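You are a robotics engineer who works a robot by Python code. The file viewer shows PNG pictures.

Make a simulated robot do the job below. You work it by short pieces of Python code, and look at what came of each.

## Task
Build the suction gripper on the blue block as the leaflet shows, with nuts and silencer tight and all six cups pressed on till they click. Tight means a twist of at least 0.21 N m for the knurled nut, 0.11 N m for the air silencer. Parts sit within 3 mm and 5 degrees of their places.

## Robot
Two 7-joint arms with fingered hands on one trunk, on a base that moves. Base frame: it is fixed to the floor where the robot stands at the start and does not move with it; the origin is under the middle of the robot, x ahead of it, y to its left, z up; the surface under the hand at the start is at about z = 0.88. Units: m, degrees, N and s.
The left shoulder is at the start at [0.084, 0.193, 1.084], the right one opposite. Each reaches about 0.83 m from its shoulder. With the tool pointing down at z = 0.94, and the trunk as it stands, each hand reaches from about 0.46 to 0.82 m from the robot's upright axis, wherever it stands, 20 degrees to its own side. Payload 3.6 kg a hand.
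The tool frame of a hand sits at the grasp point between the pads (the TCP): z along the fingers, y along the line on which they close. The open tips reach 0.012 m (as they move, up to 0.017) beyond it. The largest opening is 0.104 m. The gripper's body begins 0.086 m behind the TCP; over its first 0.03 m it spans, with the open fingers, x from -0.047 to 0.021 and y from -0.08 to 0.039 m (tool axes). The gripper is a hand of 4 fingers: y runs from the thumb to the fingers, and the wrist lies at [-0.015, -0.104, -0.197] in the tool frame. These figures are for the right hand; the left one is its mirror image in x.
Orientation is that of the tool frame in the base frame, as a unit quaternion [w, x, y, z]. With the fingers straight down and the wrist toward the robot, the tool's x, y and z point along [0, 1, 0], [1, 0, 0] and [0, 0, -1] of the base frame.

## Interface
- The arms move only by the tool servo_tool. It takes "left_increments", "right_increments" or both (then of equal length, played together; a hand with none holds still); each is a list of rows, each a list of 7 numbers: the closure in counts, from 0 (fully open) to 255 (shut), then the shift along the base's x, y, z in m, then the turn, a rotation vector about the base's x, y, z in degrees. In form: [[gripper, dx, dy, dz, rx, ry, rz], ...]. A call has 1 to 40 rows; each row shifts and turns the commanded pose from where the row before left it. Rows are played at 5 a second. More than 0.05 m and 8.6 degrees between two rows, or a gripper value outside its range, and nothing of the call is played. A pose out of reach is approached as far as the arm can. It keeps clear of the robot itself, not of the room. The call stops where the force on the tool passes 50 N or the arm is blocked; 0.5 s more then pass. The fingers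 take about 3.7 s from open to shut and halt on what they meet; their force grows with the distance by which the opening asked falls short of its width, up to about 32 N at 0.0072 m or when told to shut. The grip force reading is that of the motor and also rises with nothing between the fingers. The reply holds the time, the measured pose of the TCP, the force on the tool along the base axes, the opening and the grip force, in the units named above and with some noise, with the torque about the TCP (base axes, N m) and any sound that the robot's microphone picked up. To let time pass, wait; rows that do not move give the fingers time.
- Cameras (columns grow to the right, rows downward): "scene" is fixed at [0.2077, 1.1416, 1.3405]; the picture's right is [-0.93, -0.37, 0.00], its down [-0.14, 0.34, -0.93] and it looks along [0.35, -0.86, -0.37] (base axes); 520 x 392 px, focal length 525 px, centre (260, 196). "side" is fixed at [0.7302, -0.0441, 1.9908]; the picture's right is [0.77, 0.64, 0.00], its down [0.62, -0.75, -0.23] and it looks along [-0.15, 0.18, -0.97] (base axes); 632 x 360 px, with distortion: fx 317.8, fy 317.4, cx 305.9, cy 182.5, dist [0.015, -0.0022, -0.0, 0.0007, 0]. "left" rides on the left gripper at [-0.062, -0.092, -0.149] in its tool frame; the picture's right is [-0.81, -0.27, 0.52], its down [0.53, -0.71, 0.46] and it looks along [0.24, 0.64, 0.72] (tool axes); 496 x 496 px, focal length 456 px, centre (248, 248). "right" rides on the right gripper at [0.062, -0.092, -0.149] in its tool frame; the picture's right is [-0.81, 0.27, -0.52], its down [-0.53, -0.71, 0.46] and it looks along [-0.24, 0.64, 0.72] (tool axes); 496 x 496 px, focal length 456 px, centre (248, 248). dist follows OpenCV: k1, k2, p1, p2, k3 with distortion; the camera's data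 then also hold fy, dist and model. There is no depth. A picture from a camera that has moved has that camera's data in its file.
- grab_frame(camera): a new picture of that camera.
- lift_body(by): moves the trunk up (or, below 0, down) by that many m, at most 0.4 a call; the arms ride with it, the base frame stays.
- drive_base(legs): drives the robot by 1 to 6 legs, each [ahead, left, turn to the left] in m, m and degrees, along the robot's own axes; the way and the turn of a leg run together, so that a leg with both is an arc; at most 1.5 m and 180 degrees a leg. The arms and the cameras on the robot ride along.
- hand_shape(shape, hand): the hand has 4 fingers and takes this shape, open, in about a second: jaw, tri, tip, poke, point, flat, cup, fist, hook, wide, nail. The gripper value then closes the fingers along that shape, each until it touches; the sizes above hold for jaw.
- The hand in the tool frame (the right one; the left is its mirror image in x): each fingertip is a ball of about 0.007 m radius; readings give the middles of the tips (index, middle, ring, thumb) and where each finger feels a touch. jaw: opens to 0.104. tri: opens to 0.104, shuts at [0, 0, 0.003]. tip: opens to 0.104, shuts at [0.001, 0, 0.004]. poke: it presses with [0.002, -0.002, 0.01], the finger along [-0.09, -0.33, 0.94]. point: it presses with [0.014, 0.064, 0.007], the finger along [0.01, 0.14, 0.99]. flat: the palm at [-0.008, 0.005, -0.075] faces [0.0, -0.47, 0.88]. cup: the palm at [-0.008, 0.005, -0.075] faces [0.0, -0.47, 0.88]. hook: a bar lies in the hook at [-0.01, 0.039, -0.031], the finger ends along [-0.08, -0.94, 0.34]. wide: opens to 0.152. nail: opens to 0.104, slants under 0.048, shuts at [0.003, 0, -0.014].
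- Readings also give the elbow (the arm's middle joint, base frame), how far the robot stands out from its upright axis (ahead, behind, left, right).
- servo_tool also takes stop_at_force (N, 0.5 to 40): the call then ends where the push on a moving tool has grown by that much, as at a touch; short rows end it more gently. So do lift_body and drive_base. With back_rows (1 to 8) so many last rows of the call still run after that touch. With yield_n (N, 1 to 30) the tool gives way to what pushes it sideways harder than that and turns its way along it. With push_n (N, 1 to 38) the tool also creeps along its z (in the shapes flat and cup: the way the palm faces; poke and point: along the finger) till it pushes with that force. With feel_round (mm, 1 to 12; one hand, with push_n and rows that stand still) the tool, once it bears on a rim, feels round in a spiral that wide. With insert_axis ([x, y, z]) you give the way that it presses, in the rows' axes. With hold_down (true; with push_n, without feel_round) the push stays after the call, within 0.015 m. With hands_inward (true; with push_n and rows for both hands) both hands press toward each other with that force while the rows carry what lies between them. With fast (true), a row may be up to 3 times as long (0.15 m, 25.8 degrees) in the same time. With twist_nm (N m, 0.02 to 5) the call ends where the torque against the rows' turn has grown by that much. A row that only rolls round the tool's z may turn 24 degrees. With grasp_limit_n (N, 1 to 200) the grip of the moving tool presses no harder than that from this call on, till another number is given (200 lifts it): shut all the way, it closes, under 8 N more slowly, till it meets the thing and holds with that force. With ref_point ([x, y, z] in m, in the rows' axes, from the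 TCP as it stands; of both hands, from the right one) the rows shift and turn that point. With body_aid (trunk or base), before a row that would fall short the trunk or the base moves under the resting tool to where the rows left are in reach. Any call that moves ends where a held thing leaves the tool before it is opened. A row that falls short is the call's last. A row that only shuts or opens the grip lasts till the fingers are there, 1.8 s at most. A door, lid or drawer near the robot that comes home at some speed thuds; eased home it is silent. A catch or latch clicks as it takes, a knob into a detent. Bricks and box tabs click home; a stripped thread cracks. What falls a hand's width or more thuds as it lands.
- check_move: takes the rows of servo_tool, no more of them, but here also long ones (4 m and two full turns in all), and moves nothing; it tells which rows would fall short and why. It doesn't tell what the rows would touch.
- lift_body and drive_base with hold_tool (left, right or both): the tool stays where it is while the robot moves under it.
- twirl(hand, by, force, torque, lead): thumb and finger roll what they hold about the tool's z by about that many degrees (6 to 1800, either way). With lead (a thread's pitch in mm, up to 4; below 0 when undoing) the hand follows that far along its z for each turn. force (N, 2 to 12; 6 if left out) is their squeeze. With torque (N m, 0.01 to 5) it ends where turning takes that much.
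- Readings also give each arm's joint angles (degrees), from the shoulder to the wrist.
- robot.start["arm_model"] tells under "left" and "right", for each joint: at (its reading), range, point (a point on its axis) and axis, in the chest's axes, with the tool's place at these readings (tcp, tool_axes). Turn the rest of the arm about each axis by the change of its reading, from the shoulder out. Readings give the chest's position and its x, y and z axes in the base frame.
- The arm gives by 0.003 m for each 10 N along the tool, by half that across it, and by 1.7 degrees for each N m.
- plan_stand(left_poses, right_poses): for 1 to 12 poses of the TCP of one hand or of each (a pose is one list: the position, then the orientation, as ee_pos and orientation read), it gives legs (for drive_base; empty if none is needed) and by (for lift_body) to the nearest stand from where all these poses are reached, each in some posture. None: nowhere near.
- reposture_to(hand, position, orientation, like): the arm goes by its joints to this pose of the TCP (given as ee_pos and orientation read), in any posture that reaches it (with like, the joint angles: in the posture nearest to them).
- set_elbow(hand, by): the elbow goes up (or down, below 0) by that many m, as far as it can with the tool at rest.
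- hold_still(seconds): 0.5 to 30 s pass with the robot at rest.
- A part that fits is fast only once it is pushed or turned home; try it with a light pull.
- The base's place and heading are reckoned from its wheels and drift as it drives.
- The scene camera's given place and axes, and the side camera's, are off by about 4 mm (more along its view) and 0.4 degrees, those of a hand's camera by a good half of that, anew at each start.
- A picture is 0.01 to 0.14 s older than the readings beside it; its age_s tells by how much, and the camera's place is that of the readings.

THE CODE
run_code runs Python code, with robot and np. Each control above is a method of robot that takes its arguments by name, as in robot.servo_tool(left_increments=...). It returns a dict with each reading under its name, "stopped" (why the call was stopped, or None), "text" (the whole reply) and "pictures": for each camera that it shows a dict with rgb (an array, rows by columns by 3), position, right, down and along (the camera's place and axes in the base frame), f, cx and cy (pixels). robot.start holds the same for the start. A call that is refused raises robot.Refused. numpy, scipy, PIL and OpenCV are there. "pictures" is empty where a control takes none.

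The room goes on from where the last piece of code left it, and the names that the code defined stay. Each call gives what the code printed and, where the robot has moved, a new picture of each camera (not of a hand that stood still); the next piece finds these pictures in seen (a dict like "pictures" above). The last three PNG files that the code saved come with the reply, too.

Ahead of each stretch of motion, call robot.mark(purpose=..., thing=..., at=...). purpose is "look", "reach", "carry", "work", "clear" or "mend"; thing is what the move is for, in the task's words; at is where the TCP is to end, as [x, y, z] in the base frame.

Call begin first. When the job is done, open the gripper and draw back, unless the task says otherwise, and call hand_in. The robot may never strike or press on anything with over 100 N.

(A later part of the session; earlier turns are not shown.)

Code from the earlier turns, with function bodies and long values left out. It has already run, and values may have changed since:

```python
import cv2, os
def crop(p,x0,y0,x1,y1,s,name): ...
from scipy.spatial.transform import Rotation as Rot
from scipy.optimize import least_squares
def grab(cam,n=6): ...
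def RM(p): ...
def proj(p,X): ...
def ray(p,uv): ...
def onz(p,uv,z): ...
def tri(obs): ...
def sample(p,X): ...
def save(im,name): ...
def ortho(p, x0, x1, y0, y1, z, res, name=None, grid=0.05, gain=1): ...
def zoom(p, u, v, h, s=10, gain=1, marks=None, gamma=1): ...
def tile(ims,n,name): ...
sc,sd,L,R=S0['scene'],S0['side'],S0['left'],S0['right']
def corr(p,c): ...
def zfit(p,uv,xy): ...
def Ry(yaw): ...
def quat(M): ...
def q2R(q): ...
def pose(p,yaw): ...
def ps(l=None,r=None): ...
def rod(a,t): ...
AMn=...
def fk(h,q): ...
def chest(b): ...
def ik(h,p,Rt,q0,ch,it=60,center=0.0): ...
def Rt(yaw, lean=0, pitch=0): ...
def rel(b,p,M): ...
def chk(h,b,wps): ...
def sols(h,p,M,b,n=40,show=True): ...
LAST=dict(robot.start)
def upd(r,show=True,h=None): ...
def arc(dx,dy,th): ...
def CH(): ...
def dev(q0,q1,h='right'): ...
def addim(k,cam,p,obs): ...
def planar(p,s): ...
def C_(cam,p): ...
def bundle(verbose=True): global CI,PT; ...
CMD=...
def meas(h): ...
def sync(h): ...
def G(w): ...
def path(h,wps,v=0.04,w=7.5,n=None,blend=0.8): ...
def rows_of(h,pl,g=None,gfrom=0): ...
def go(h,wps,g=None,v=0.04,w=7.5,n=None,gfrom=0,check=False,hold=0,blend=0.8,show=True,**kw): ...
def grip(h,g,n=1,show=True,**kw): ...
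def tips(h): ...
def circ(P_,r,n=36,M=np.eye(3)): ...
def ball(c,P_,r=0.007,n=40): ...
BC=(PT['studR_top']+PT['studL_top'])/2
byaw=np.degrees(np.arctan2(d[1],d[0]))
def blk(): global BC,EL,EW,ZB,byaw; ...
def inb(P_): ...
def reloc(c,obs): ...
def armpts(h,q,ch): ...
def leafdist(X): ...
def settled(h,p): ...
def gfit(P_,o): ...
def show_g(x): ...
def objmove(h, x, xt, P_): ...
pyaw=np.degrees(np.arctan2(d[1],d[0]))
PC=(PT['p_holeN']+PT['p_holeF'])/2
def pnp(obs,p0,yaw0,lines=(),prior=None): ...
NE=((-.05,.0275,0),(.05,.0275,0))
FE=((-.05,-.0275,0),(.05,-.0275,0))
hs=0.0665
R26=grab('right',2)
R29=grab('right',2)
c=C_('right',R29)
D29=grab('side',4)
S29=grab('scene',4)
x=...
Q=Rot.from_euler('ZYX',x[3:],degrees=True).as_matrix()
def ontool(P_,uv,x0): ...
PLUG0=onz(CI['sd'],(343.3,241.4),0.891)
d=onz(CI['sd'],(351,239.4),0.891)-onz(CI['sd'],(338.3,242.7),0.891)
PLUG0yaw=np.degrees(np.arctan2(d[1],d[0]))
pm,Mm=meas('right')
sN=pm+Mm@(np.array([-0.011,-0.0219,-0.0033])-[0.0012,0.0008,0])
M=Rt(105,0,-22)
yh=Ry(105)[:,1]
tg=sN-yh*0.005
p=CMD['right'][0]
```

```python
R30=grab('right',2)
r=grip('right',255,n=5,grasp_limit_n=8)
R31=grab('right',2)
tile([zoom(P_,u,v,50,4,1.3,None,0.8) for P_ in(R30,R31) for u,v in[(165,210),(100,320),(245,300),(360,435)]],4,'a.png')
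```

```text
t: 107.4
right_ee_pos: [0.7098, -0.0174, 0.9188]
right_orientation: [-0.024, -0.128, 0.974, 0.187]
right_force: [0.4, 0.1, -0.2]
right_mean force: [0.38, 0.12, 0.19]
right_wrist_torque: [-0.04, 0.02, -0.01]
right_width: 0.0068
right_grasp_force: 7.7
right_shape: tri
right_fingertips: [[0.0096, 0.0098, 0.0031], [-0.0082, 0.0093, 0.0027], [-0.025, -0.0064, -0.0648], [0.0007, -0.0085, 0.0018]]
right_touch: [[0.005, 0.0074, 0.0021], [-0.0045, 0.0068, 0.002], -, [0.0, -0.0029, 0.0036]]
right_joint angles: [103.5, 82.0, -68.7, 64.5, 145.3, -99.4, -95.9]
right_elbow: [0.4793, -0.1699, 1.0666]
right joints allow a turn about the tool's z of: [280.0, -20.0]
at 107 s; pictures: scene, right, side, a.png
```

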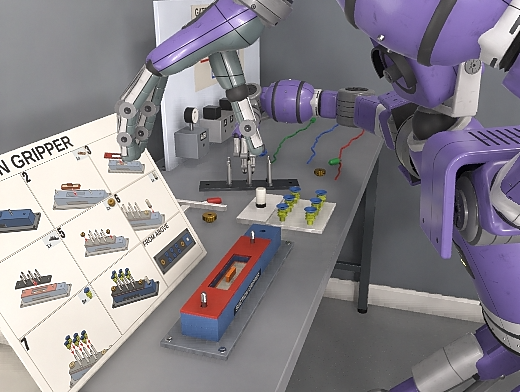

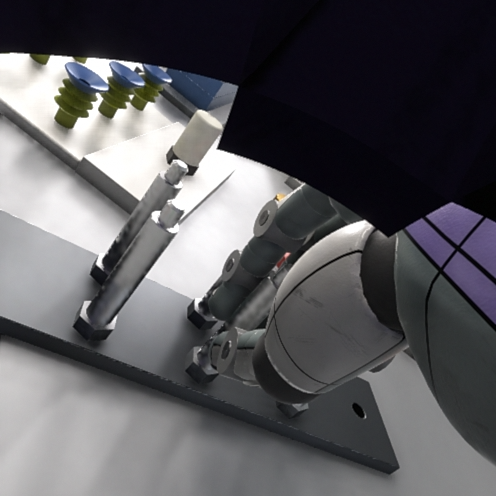

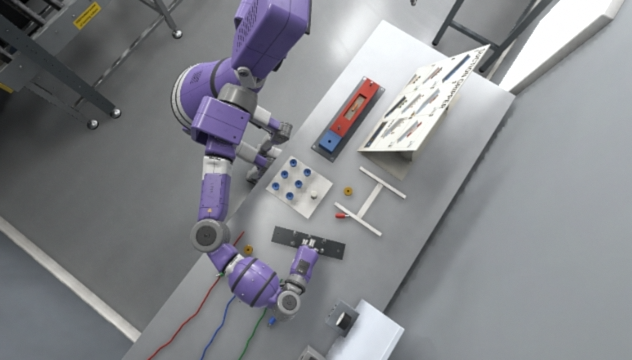

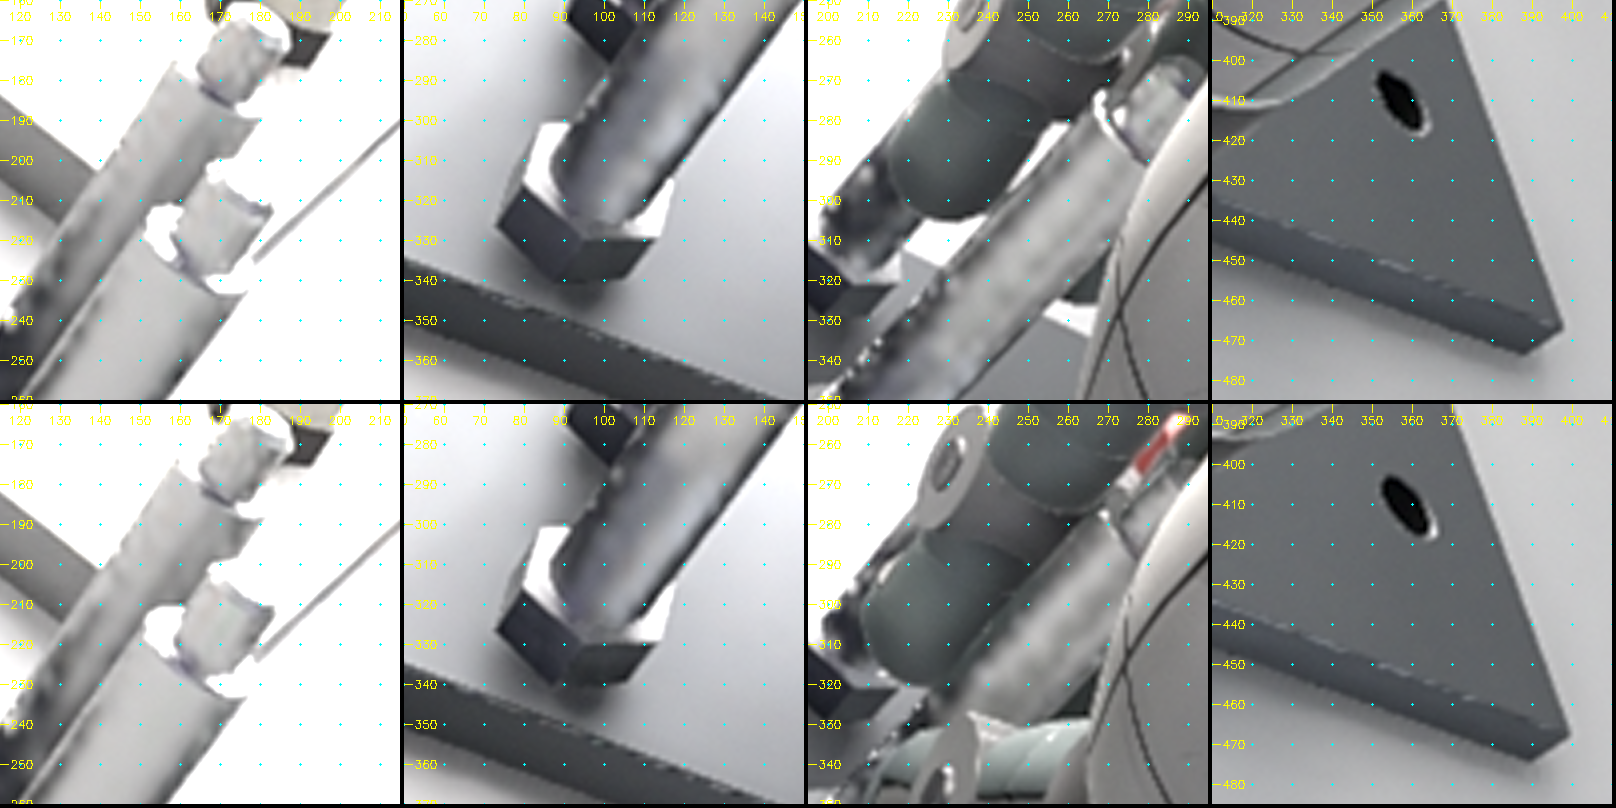

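```python
r=go('right',[(CMD['right'][0]+[0,0,0.010],None)],v=0.003,hold=4)
R32=grab('right',2)
tile([zoom(P_,u,v,50,4,1.3,None,0.8) for P_ in(R31,R32) for u,v in[(165,210),(100,320),(245,300),(360,435)]],4,'a.png')
```

```text
t: 109.5
right_ee_pos: [0.7098, -0.0196, 0.9285]
right_orientation: [-0.025, -0.128, 0.973, 0.189]
right_force: [0.4, 0.5, -4.4]
right_mean force: [0.34, -0.11, -3.87]
right_wrist_torque: [-0.07, -0.02, 0.0]
right_width: 0.0045
right_grasp_force: 7.5
right_shape: tri
right_fingertips: [[0.0091, 0.0113, 0.0042], [-0.0087, 0.0083, 0.0033], [-0.0247, -0.0046, -0.0652], [0.0014, -0.0065, 0.0031]]
right_touch: [[0.0049, 0.0088, 0.0028], [-0.0033, 0.007, 0.0029], -, [0.0004, -0.0013, 0.0057]]
right_joint angles: [104.3, 82.0, -67.8, 64.4, 145.1, -100.5, -94.6]
right_elbow: [0.4781, -0.1704, 1.0655]
right joints allow a turn about the tool's z of: [280.0, -20.0]
stopped: None | err mm [ 0.2 -1.4 -0.5] deg [-0.02  0.01 -0.01]
at 110 s; pictures: scene, right, side, a.png
```

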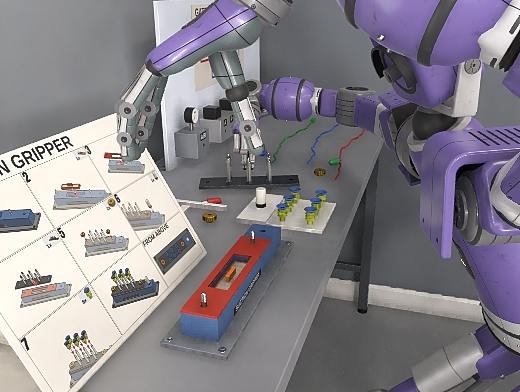

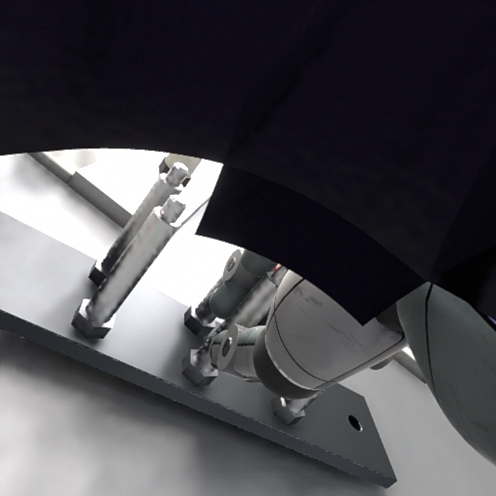

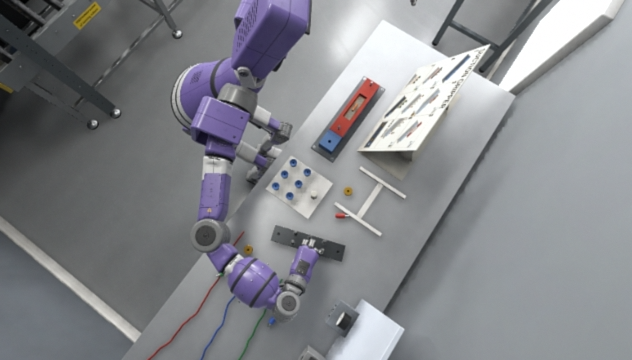

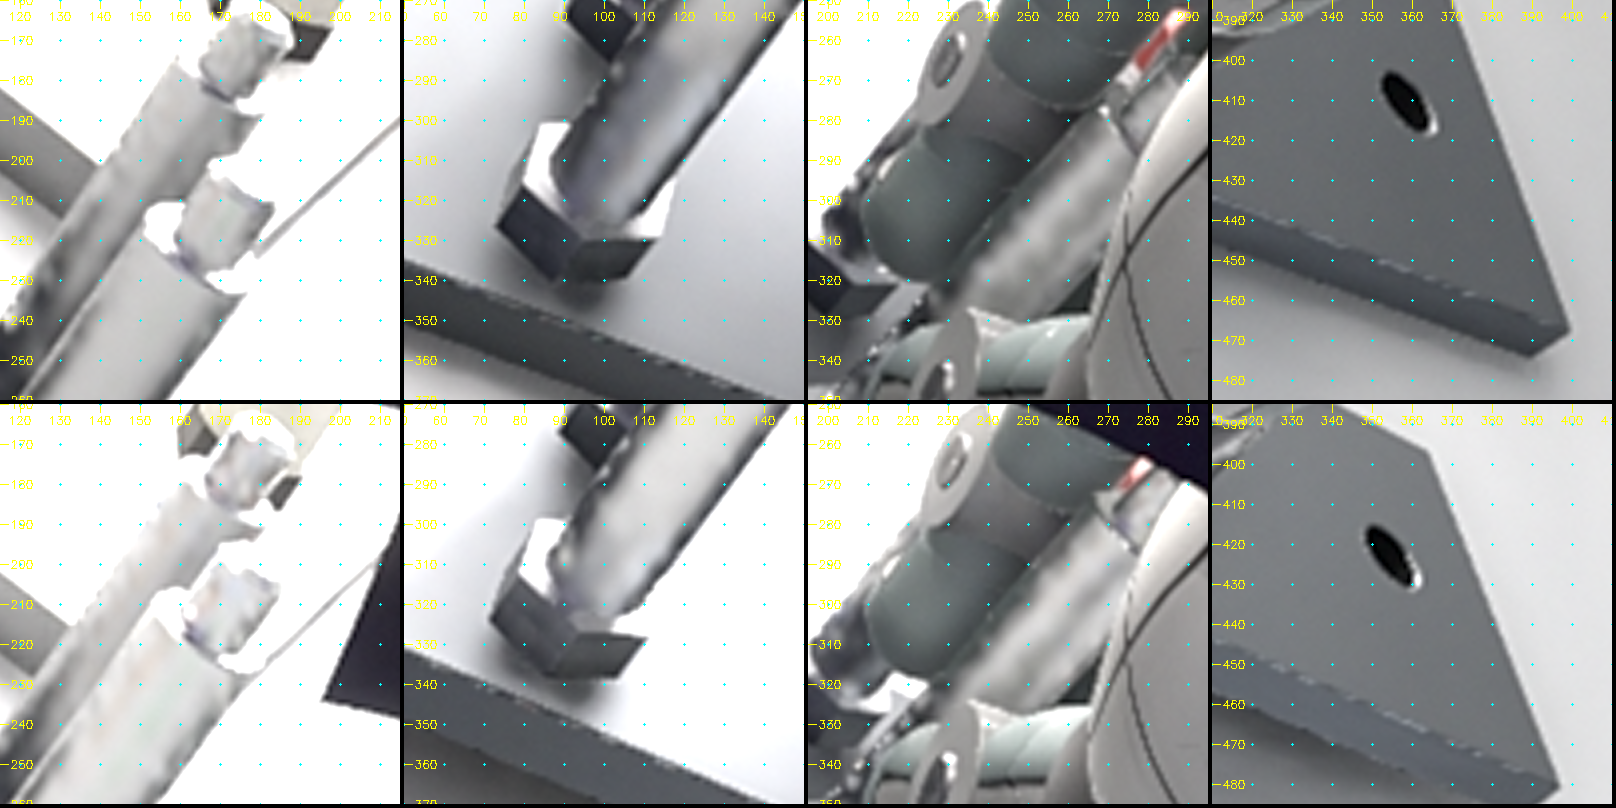

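```python
r=upd(robot.hold_still(seconds=2),h='right')
R33=grab('right',2)
def shift(A,B,u,v,h=14):
    a=A['rgb'][v-h:v+h,u-h:u+h].mean(2).astype(np.float32); b=B['rgb'][v-h:v+h,u-h:u+h].mean(2).astype(np.float32)
    try: return np.round(cv2.findTransformECC(a,b,np.eye(2,3,dtype=np.float32),cv2.MOTION_TRANSLATION)[1][:,2],2)
    except Exception as e: return None
print([shift(R32,R33,u,v) for u,v in[(170,215),(95,325),(356,423),(390,480)]])
for b_ in [(0.0,0.33,15),(0.02,0.36,10),(-0.01,0.30,20),(0.03,0.40,5)]:
    ch=chest(b_); print(b_,ch[0]+ch[1]@AMn['right']['P'][1])
    for n,p,M in [('pplace',(0.505,0.483,0.99),Rt(-4,0,-25)),('pway',(0.52,0.3,1.01),Rt(30,0,-25)),('pway2',(0.56,0.15,1.01),Rt(65,0,-25)),('plug',(0.793,0.079,0.88),Rt(-36)),('nut2',(0.56,-0.146,0.895),Rt(0)),('nut1',(0.698,0.228,0.895),Rt(10)),('nutL',(0.518,0.589,0.95),Rt(20)),('nutR',(0.533,0.379,0.95),Rt(10)),('cup',(0.488,0.18,0.91),Rt(60)),('cupL',(0.537,0.535,1.02),Rt(94)),('cupR',(0.513,0.433,1.02),Rt(94))]:
        q,e,m,pts=ik('right',p,M,[125,30,-85,80,80,-60,20],ch,it=80,center=30); ap=armpts('right',q,ch)
        print('   ',n,np.round(q).astype(int),round(e,4),round(m),np.round(pts[3],2),np.linalg.norm(ap['cam'][:4].mean(0)-ap['fore'].reshape(5,24,3).mean(1),axis=1).min().round(3))
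```

```text
t: 111.5
right_ee_pos: [0.7098, -0.0196, 0.9285]
right_orientation: [-0.025, -0.128, 0.973, 0.189]
right_force: [0.2, 0.2, -4.3]
right_mean force: [0.1, -0.09, -3.75]
right_wrist_torque: [-0.06, -0.02, 0.0]
right_width: 0.0045
right_grasp_force: 8.2
right_shape: tri
right_fingertips: [[0.0091, 0.0113, 0.0042], [-0.0087, 0.0083, 0.0033], [-0.0247, -0.0046, -0.0652], [0.0014, -0.0065, 0.0031]]
right_touch: [[0.0061, 0.009, 0.0028], [-0.0038, 0.007, 0.0028], -, [0.0011, -0.0018, 0.0049]]
right_joint angles: [104.3, 82.0, -67.8, 64.4, 145.1, -100.4, -94.6]
right_elbow: [0.4781, -0.1704, 1.0655]
[array([0.11, 0.13], dtype=float32), array([-0.1 ,  0.22], dtype=float32), array([-0.35, -0.46], dtype=float32), array([-0.5 , -0.51], dtype=float32)]
(0.0, 0.33, 15) [0.1313 0.1659 1.0834]
    pplace [ 150    9 -106  115   57 -103  121] 0.0 12 [0.41 0.22 1.21] 0.131
    pway [113  71 -63 142  49 -68  61] 0.0 2 [ 0.33 -0.08  1.07] 0.134
    pway2 [107  91 -63 104 134 -52 -47] 0.0 30 [ 0.24 -0.13  1.09] 0.091
    plug [117  42 -76  49  48 -75  61] 0.0 40 [0.42 0.05 1.06] 0.133
    nut2 [104 105 -75  92  93 -50   3] 0.0 42 [ 0.17 -0.14  1.11] 0.113
    nut1 [113  53 -73  90  59 -70  43] 0.0 45 [ 0.39 -0.01  1.05] 0.127
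    nutL [132   5 -89  86  62 -84  78] 0.0 28 [0.43 0.25 1.13] 0.136
    nutR [134  40 -89 119  63 -88  83] 0.0 25 [0.42 0.06 1.13] 0.136
    cup [104  88 -66 125  98 -58 -10] 0.0 19 [ 0.25 -0.13  1.08] 0.103
    cupL [126  15 -67  71  98 -79 -22] 0.0 36 [0.44 0.19 1.11] 0.085
    cupR [124  34 -65  93 104 -80 -19] 0.0 35 [0.43 0.09 1.1 ] 0.087
(0.02, 0.36, 10) [0.1365 0.1851 1.0834]
    pplace [ 151    7 -104  119   57 -103  123] 0.0 12 [0.42 0.22 1.22] 0.131
    pway [112  71 -62 143  52 -66  58] 0.0 1 [ 0.31 -0.08  1.07] 0.134
    pway2 [ 90  87 -44 103 134 -56 -48] 0.0 30 [ 0.23 -0.11  1.08] 0.088
    plug [117  40 -76  51  48 -74  60] 0.0 41 [0.42 0.05 1.06] 0.133
    nut2 [104 100 -73  89  94 -51  -1] 0.0 47 [ 0.17 -0.13  1.1 ] 0.11
    nut1 [113  51 -74  91  60 -70  41] 0.0 45 [ 0.39 -0.    1.05] 0.126
    nutL [133   3 -89  91  63 -84  80] 0.0 26 [0.44 0.25 1.14] 0.136
    nutR [134  39 -89 122  64 -88  83] 0.0 22 [0.42 0.06 1.13] 0.136
    cup [104  87 -65 125 101 -59 -14] 0.0 19 [ 0.24 -0.11  1.08] 0.101
    cupL [126  14 -67  77 100 -79 -21] 0.0 36 [0.45 0.19 1.11] 0.086
    cupR [124  33 -65  96 105 -80 -19] 0.0 35 [0.43 0.09 1.1 ] 0.087
(-0.01, 0.3, 20) [0.1351 0.148  1.0834]
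    pplace [ 150   10 -107  112   57 -103  121] 0.0 12 [0.41 0.22 1.21] 0.131
    pway [114  72 -64 142  47 -71  64] 0.0 2 [ 0.35 -0.08  1.08] 0.135
    pway2 [118  95 -74 107 132 -49 -44] 0.0 32 [ 0.24 -0.15  1.09] 0.094
    plug [117  46 -76  52  48 -76  64] 0.0 39 [0.43 0.03 1.06] 0.134
    nut2 [105 110 -77  96  91 -48   8] 0.0 37 [ 0.17 -0.16  1.12] 0.116
    nut1 [113  56 -73  90  59 -71  45] 0.0 44 [ 0.4  -0.01  1.06] 0.128
    nutL [132   6 -89  82  62 -84  77] 0.0 29 [0.43 0.25 1.13] 0.136
    nutR [134  42 -90 117  63 -89  85] 0.0 26 [0.43 0.06 1.13] 0.136
    cup [104  91 -66 127  96 -57  -5] 0.0 17 [ 0.26 -0.14  1.09] 0.106
    cupL [126  17 -67  69  97 -79 -22] 0.0 36 [0.44 0.19 1.11] 0.085
    cupR [124  37 -66  92 102 -79 -17] 0.0 36 [0.44 0.08 1.1 ] 0.088
(0.03, 0.4, 5) [0.1308 0.2156 1.0834]
    pplace [ 150    9 -103  124   56 -103  122] 0.0 12 [0.41 0.22 1.22] 0.131
    pway [111  73 -61 142  56 -60  52] 0.0 2 [ 0.27 -0.06  1.07] 0.132
    pway2 [ 70  68  -8  98 117 -75 -42] 0.0 40 [ 0.25 -0.06  1.  ] 0.076
    plug [117  35 -74  46  48 -72  54] 0.0 43 [0.41 0.08 1.06] 0.131
    nut2 [103  93 -69  80  96 -54  -9] 0.0 54 [ 0.17 -0.09  1.09] 0.105
    nut1 [113  49 -73  90  62 -68  36] 0.0 47 [0.37 0.02 1.05] 0.124
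    nutL [133   4 -88  97  64 -84  80] 0.0 27 [0.44 0.25 1.14] 0.136
    nutR [132  40 -87 124  64 -86  79] 0.0 20 [0.4  0.06 1.12] 0.136
    cup [103  84 -64 121 104 -61 -21] 0.0 23 [ 0.22 -0.09  1.08] 0.096
    cupL [125  14 -67  80 102 -79 -22] 0.0 36 [0.44 0.19 1.1 ] 0.085
    cupR [123  33 -65  97 107 -81 -22] 0.0 34 [0.42 0.09 1.09] 0.084
at 112 s; pictures: scene, side
```

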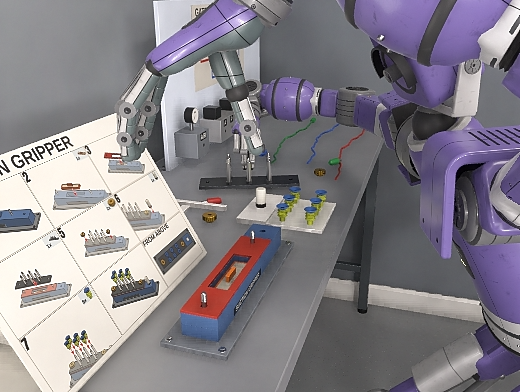

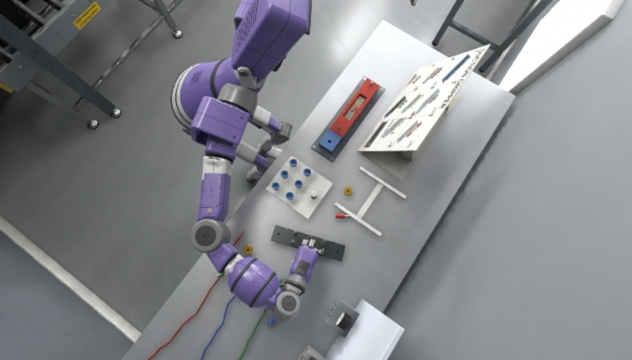

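```python
bB=(-0.01,0.30,20); b0=LAST['robot x, y, heading']; b0=(0.149,0.235,22.0)
def emu(bn,p,M):
    p,M=rel(bn,p,M); Q=rod([0,0,1],np.radians(b0[2])); return Q@p+[b0[0],b0[1],0],Q@M
WP=[((0.60,0.19,1.015),Rt(68,0,-24)),((0.585,0.36,1.018),Rt(36,0,-24)),((0.53,0.46,1.018),Rt(9,0,-24)),((0.505,0.483,1.012),Rt(-4,0,-24))]
up=(CMD['right'][0]+[-0.015,0,0.086],Rt(97,0,-23))
go('right',[up]+[emu(bB,*w) for w in WP]+[emu(bB,(0.505,0.483,0.965),Rt(-4,0,-24))],check='only')
Q=rod([0,0,1],np.radians(b0[2])); d=Q.T@np.array([bB[0]-b0[0],bB[1]-b0[1],0]); leg=arc(d[0],d[1],bB[2]-b0[2]); print(leg)
```

```text
20 every row is in reach
right fingertips at the last pose, as now bent (base frame): [[0.669, 0.444, 0.966], [0.665, 0.426, 0.966], [0.626, 0.412, 1.023], [0.652, 0.437, 0.96]]
[-0.12515172489508897, 0.11766920562399977, -2.0]
at 112 s; pictures: scene, side
```

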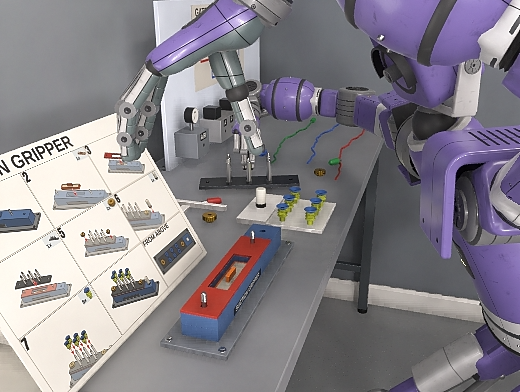

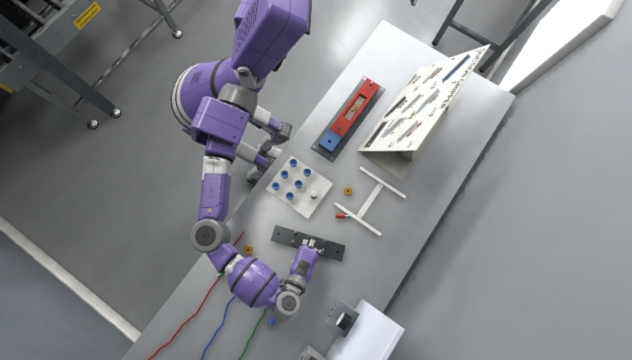

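```python
robot.mark(purpose='carry',thing='black plate with the six stems',at=[0.505,0.483,0.966])
r=go('right',[(CMD['right'][0]+[0,0,0.03],None),up],v=0.012,w=2.5,show=False); print(r['stopped'],LAST['right_width'],LAST['right_force'])
if not r['stopped']:
    r=upd(robot.drive_base(legs=[leg],stop_at_force=15)); CUR=3; sync('right'); sync('left')
R34=grab('right',2)
print([shift(R33,R34,u,v) for u,v in[(170,215),(95,325),(356,423),(390,480)]])
```

```text
None 0.0051 [-0.2, -0.3, -3.4]
t: 118.1
left_ee_pos: [0.3116, 0.7567, 1.2002]
left_orientation: [0.0, 0.575, 0.818, -0.001]
left_force: [0.5, -0.8, 0.1]
left_wrist_torque: [0.02, 0.02, -0.01]
left_width: 0.1038
left_grasp_force: 0.0
left_shape: jaw
left_fingertips: [[-0.0058, 0.0577, 0.0036], [0.0111, 0.0581, 0.004], [0.0279, 0.06, 0.0007], [0.0006, -0.0588, 0.002]]
left_joint angles: [29.4, 122.1, 40.7, 97.7, 112.8, -82.0, 27.5]
left_elbow: [-0.0447, 0.7627, 1.2593]
right_ee_pos: [0.5273, 0.0251, 1.0162]
right_orientation: [-0.009, -0.04, 0.979, 0.201]
right_force: [-0.1, 0.6, -3.9]
right_wrist_torque: [-0.06, -0.03, -0.01]
right_width: 0.0046
right_grasp_force: 8.2
right_shape: tri
right_fingertips: [[0.0091, 0.0113, 0.0042], [-0.0086, 0.0076, 0.0041], [-0.0252, -0.005, -0.0662], [0.001, -0.0074, 0.0019]]
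right_touch: [[0.0045, 0.009, 0.0031], [-0.0035, 0.0077, 0.0033], -, [0.0012, -0.0017, 0.0043]]
right_joint angles: [109.7, 88.5, -60.6, 72.9, 146.2, -98.4, -77.8]
right_elbow: [0.2757, -0.1343, 1.0853]
trunk travel left (down, up): [-0.31, 0.226]
robot x, y, heading: [-0.0109, 0.2985, 19.9]
stands out: [0.532, 0.282, 0.522, 0.679]
chest position: [0.0559, 0.3236, 1.0906]
chest axes: [[0.7821, 0.2816, -0.5559], [-0.3386, 0.9409, 0.0003], [0.5231, 0.1879, 0.8313]]
[None, None, None, array([-13.54,  -8.13], dtype=float32)]
at 118 s; pictures: scene, right, left, side
```

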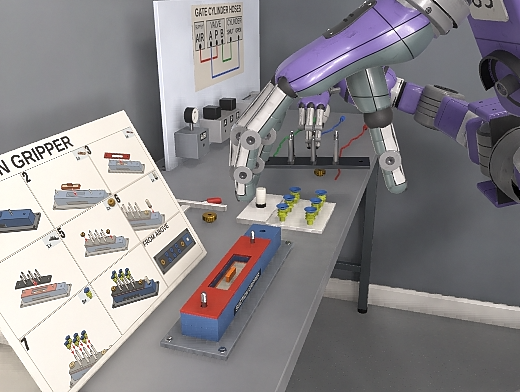

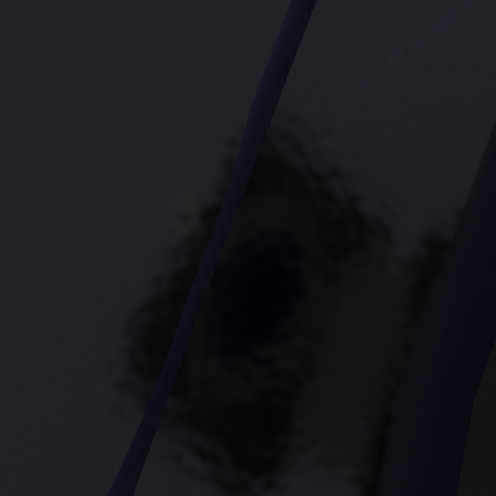

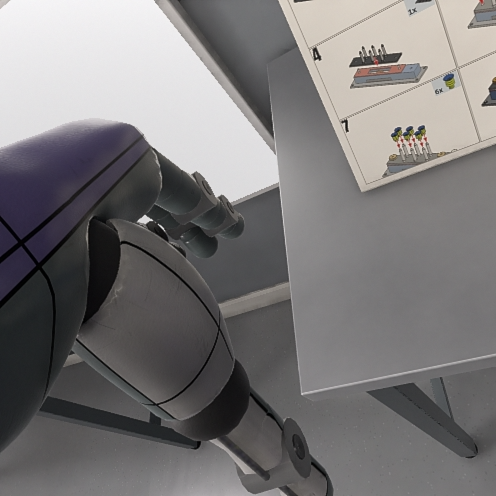

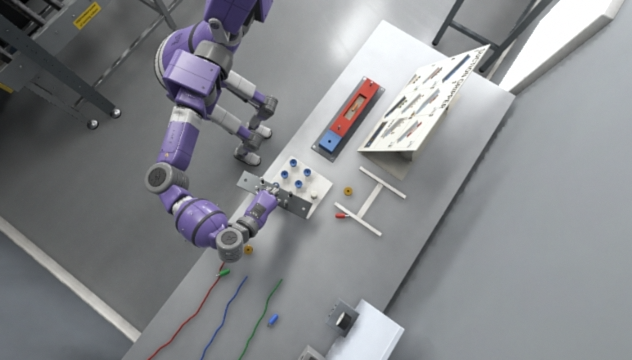

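```python
WP[0]=((0.585,0.19,1.015),Rt(68,0,-24))
pp=np.array([[a,b,-0.035] for a in np.linspace(-.125,.125,11) for b in(-0.007,0.049)])
def platepts(P_,M_):
    yw=np.degrees(np.arctan2(M_[1,0],M_[0,0]))-90+9; B=Ry(yw); return P_+np.outer(pp[:,0],B[:,0])+np.outer(pp[:,1],B[:,1])+np.outer(pp[:,2],[0,0,1])
print([round(leafdist(platepts(*a))*1000) for a in path('right',WP,v=0.025,w=5)])
r=go('right',WP,v=0.025,w=5,check=True,hold=2)
```

```text
[267, 256, 239, 223, 208, 191, 172, 151, 131, 110, 91, 73, 57, 41, 33, 30, 35, 40, 50, 59, 73, 88, 98, 103]
t: 123.5
right_ee_pos: [0.5052, 0.4838, 1.0102]
right_orientation: [0.15, 0.715, 0.668, 0.141]
right_force: [0.7, -0.1, -4.8]
right_mean force: [0.02, -0.09, -3.93]
right_wrist_torque: [-0.01, 0.06, -0.01]
right_width: 0.0032
right_grasp_force: 8.5
right_shape: tri
right_fingertips: [[0.0097, 0.0106, 0.0038], [-0.0098, 0.0051, 0.0036], [-0.0252, -0.005, -0.0662], [-0.0005, -0.0062, 0.002]]
right_touch: [[0.0056, 0.0087, 0.003], [-0.0048, 0.0068, 0.0006], -, [-0.0001, -0.0005, 0.0051]]
right_joint angles: [137.7, 12.8, -90.4, 110.2, 47.7, -115.2, 108.3]
right_elbow: [0.4358, 0.209, 1.1533]
right joints allow a turn about the tool's z of: [90.0, -260.0]
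stopped: None | err mm [ 0.2  0.8 -1.8] deg [0.09 0.23 0.12]
at 124 s; pictures: scene, right, side
```

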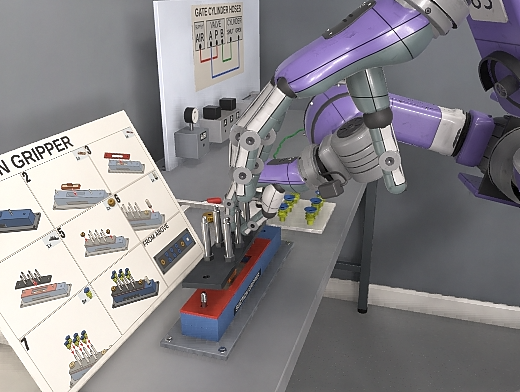

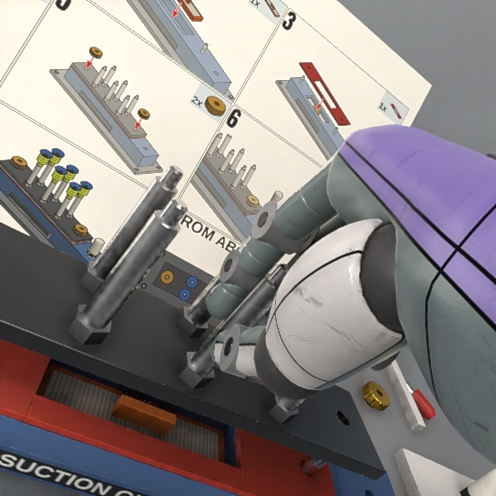

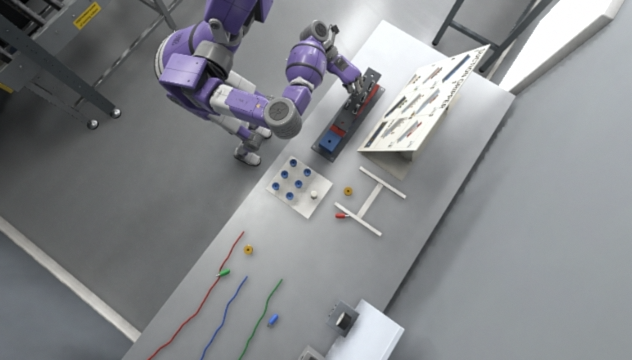

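```python
R35=grab('right',3);S35=grab('scene',4);D35=grab('side',4); allp=np.array([PT[n] for n in['studL_top','studR_top','nut1','tray_FL','sil_hole']]); c=C_('right',R35)
tile([zoom(R35,u,v,25,8,1.3,proj(c,allp),0.7) for u,v in[(180,205),(177,172),(343,418),(375,475),(315,466),(22,330),(22,235),(50,385),(225,455),(378,395),(405,455),(180,395)]],4,'a.png')
tile([zoom(S35,203,283,28,12,1.3,proj(CI['sc'],allp),0.7),zoom(S35,250,238,28,12,1.3,proj(CI['sc'],allp),0.7),zoom(D35,370,85,20,16,1.2,proj(CI['sd'],allp),0.8),zoom(D35,342,124,20,16,1.2,proj(CI['sd'],allp),0.8)],2,'b.png')
```

```text
at 124 s; pictures: a.png, b.png
```

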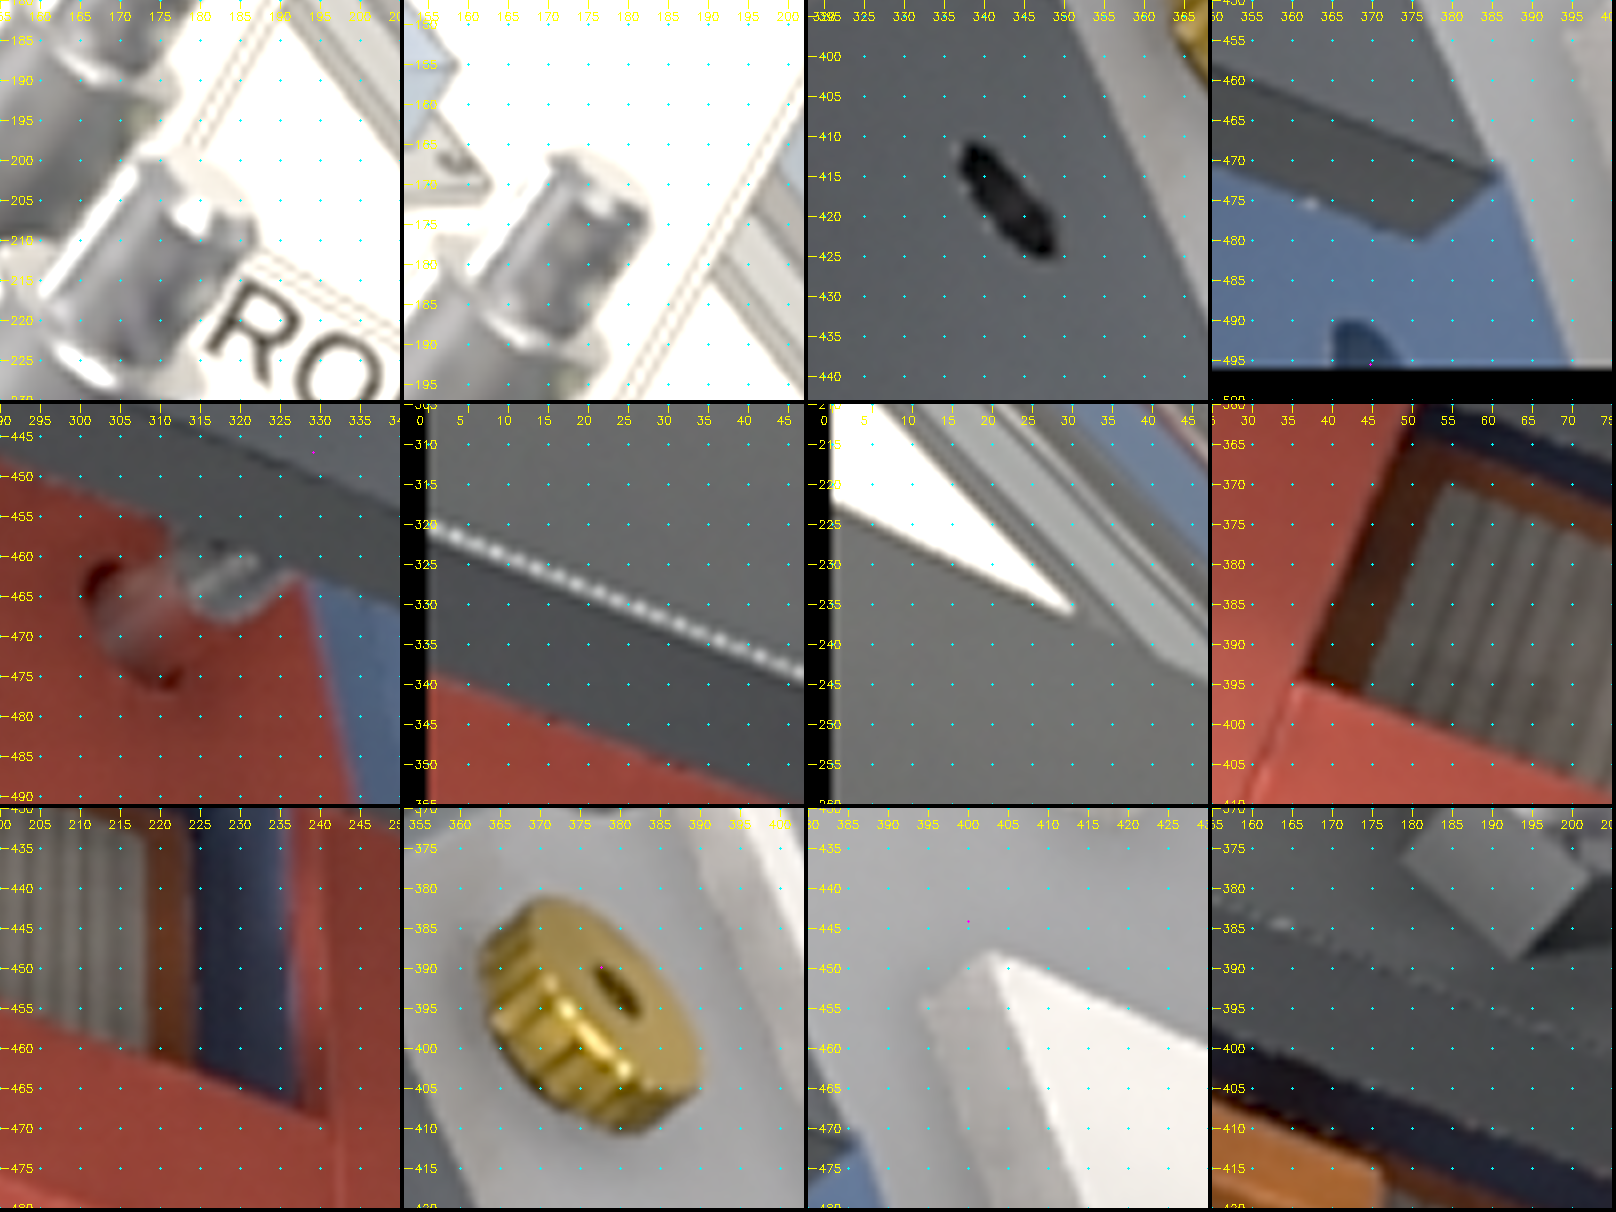

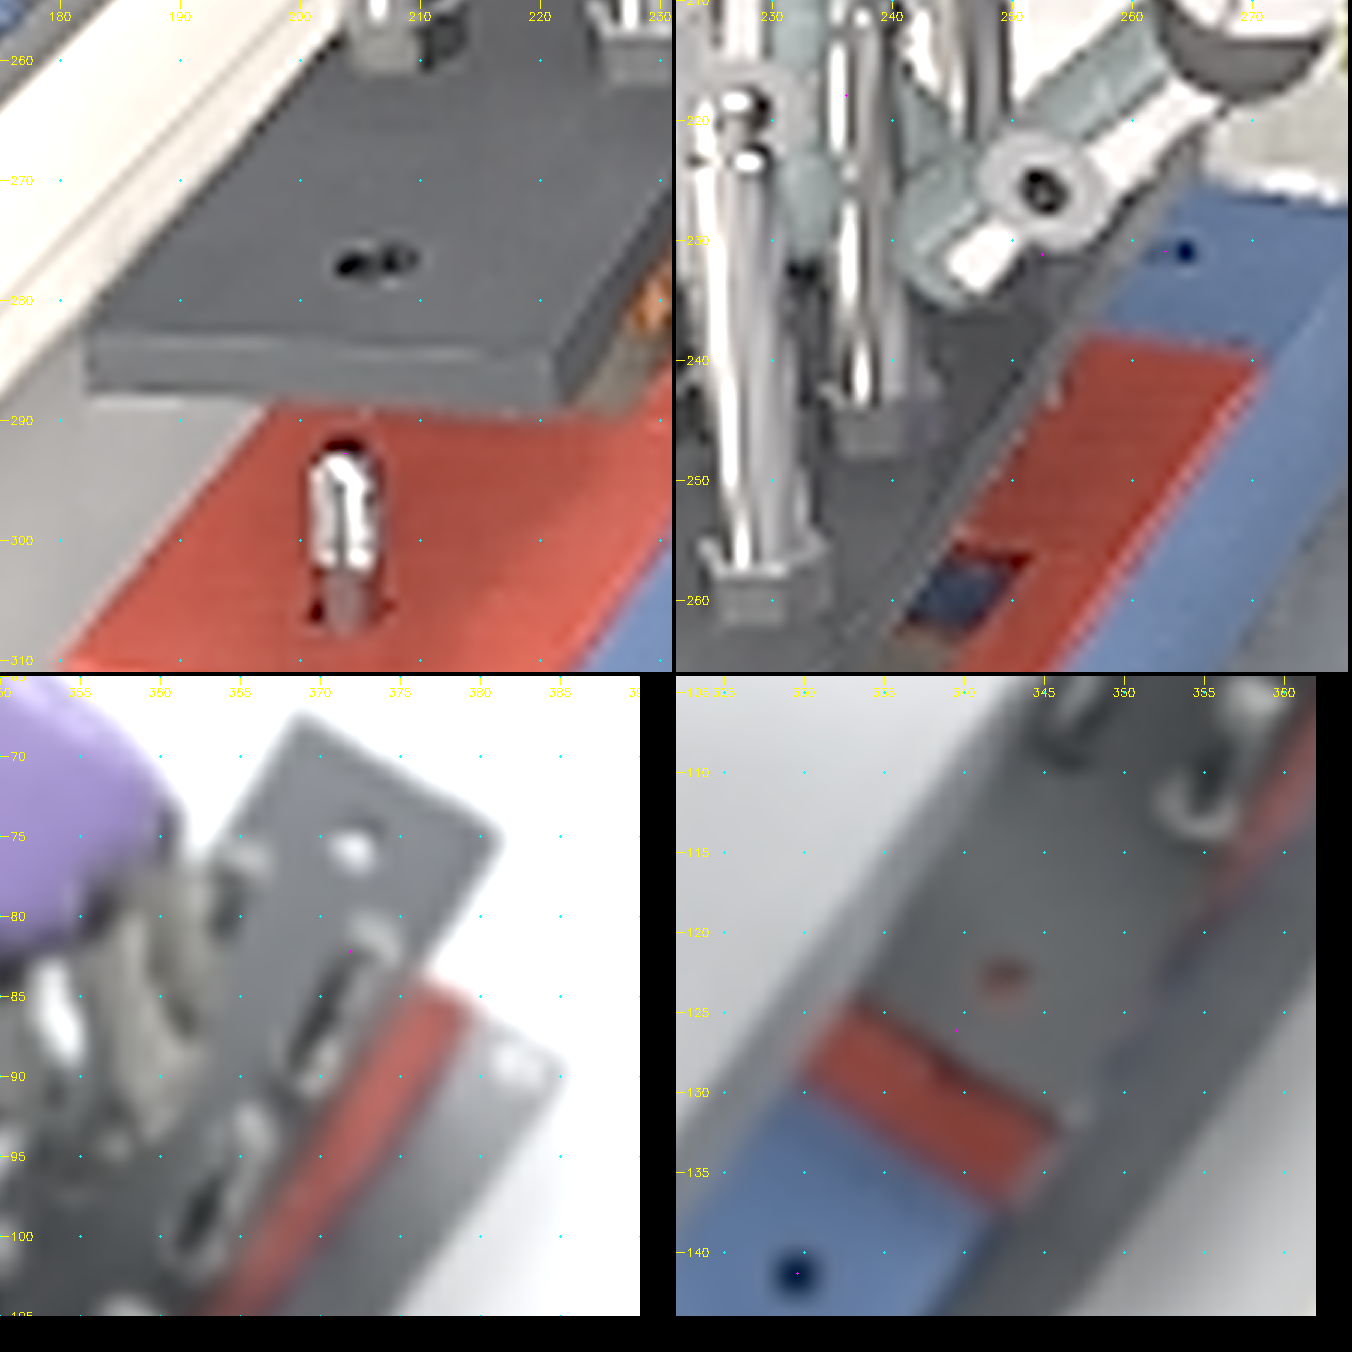

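```python
def joint(c,stat,hobs,hlines,obs,x0,lines=()):
    def cam(y):
        q=dict(c); Qc=Rot.from_rotvec(y[3:]).as_matrix(); q['position']=c['position']+y[:3]
        for a in('right','down','along'): q[a]=Qc@c[a]
        return q
    def res(z):
        x=z[:6]; q=cam(z[6:]); Q=Rot.from_euler('ZYX',x[3:],degrees=True).as_matrix()
        r=[(proj(q,P_)-uv)/s for P_,uv,s in stat]+[(proj(q,x[:3]+Q@np.array(m))-uv)/s for m,uv,s in hobs]+[(proj(cc,x[:3]+Q@np.array(m))-uv)/s for cc,m,uv,s in obs]
        for cc,m0,m1,uv,s in [(q,)+tuple(l) for l in hlines]+list(lines):
            a,b=proj(cc,x[:3]+Q@np.array(m0)),proj(cc,x[:3]+Q@np.array(m1)); d=(b-a)/np.linalg.norm(b-a); e=np.array(uv)-a; r.append([(e[0]*d[1]-e[1]*d[0])/s])
        r.append(z[6:]/np.array([.003]*3+[.003]*3)); return np.concatenate(r)
    s=least_squares(res,np.r_[x0,np.zeros(6)],x_scale=[.001]*3+[1]*3+[.001]*6)
    sd_=np.sqrt(np.diag(np.linalg.pinv(s.jac.T@s.jac))); print('pose',s.x[:6],'sd',sd_[:6],'\n cam',np.round(s.x[6:]*1000,1),'\n res',np.round(s.fun,1)); return s.x[:6],cam(s.x[6:])
cs_=CI['sc'];cd_=CI['sd']; UP=np.array([0,0,1.]); tg_=0.003
stat=[(PT['nut1'],(379.7,393),.7),(PT['tray_FL'],(402.7,447.8),.7),(BC-EL*.105+UP*tg_,(306.5,468.7),1),(BC+EL*.0555-EW*.016+UP*tg_,(36.3,394.3),1.5),(BC-EL*.0555-EW*.016+UP*tg_,(241,469.3),1.5)]
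NB=((-.05,.0275,-.008),(.05,.0275,-.008))
hobs=[((.05,.016,hs),(181.3,202.7),1),((.05,-.016,hs),(178,169.3),1),((-.105,0,0),(343,418),.6),((-.1245,.0275,0),(386,472.3),.7)]
hl=[(*NE,(0,320),.6),(*NE,(45,338),.6),(*NE,(180,391),.7),(*FE,(0,222),.6),(*FE,(30,236.3),.6),(*NB,(0,338.3),1),(*NB,(310,455),1)]
obs=[(cs_,(.1245,-.0275,0),(181.8,282.5),.4),(cs_,(.1245,.0275,0),(221.2,284.8),.4),(cs_,(.105,0,0),(206.3,276.8),.3),(cd_,(.1245,.0275,0),(368.7,66.8),.4),(cd_,(.1245,-.0275,0),(381.7,74.8),.4),(cd_,(.105,0,-.004),(372,75.8),.3),(cd_,(-.105,0,-.004),(342.5,122.8),.3)]
x,c35=joint(c,stat,hobs,hl,obs,np.r_[0.526,0.484,0.98,96,0,0]); Q=show_g(x); x35=x
```

```text
pose [ 0.524   0.4907  0.9766 97.7638 -2.6093  4.1067] sd [0.0003 0.0004 0.0004 0.1106 0.1201 0.2903] 
 cam [-1.   0.8  0.8  1.2 -1.   6.7] 
 res [ 0.1 -0.5 -0.8 -1.  -0.4  0.4  0.4  1.4 -0.5  0.4  0.  -0.1  0.4 -0.7  0.6  0.3 -0.3 -0.5  0.5 -0.2 -0.2  0.5  0.4  0.7  0.2  0.1  1.  -0.4  1.4 -0.6 -0.4
  1.7  0.1  0.5  0.1  0.1 -0.3 -0.9 -0.8 -0.3  0.3  0.3  0.4 -0.3  2.2]
centre [ 6.8 -1.6 50.7] holeL [111.4  -8.4  55.5] holeR [-97.9   5.1  45.9]
at 124 s; pictures: none, as the robot has not moved
```

```python
def objmove2(h,x,xt,p):
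    dQ=Rot.from_euler('ZYX',xt[3:],degrees=True).as_matrix()@Rot.from_euler('ZYX',x[3:],degrees=True).as_matrix().T
    pn=np.array(xt[:3])+dQ@(p-x[:3]); return CMD[h][0]+pn-p,dQ@CMD[h][1]
tg=objmove2('right',x,np.r_[BC+[0,0,0.0365],byaw,0,1.5],meas('right')[0]); print(tg[0])
r=go('right',[tg],v=0.005,w=1.5,hold=1,check=True)
if r:
    R36=grab('right',3);S36=grab('scene',4);D36=grab('side',4); c=C_('right',R36)
    print([shift(R35,R36,u,v) for u,v in[(95,328),(343,418),(15,328)]])
    tile([zoom(R36,u,v,40,5,1.3,proj(c,allp),0.7) for u,v in[(175,190),(345,435),(390,456),(40,340),(40,235),(400,370),(240,456),(430,430)]],4,'a.png')
    tile([zoom(S36,201,290,25,12,1.3,proj(CI['sc'],allp),0.7),zoom(S36,255,235,25,12,1.3,proj(CI['sc'],allp),0.7),zoom(D36,372,82,15,20,1.2,proj(CI['sd'],allp),0.8),zoom(D36,340,126,15,20,1.2,proj(CI['sd'],allp),0.8)],2,'b.png')
```

```text
[0.5051 0.479  0.997 ]
t: 125.2
right_ee_pos: [0.5039, 0.48, 0.9965]
right_orientation: [0.188, 0.729, 0.642, 0.141]
right_force: [0.0, -0.9, -3.4]
right_wrist_torque: [-0.03, 0.05, 0.01]
right_width: 0.0031
right_grasp_force: 7.9
right_shape: tri
right_fingertips: [[0.0097, 0.0106, 0.0038], [-0.0098, 0.0051, 0.0036], [-0.0252, -0.005, -0.0662], [-0.0005, -0.0062, 0.002]]
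right_touch: [[0.0064, 0.0094, 0.0032], [-0.0049, 0.0062, 0.0018], -, [0.0, -0.0014, 0.0052]]
right_joint angles: [145.1, 8.6, -102.1, 109.1, 54.2, -112.5, 118.0]
right_elbow: [0.4182, 0.2291, 1.1855]
right joints allow a turn about the tool's z of: [70.0, -260.0]
stopped: None | err mm [-1.2  1.  -0.5] deg [-0.04 -0.04  0.05]
[array([-0.17,  0.37], dtype=float32), array([-3.53, -0.79], dtype=float32), array([-0.28,  0.63], dtype=float32)]
at 125 s; pictures: scene, right, side, a.png, b.png
```

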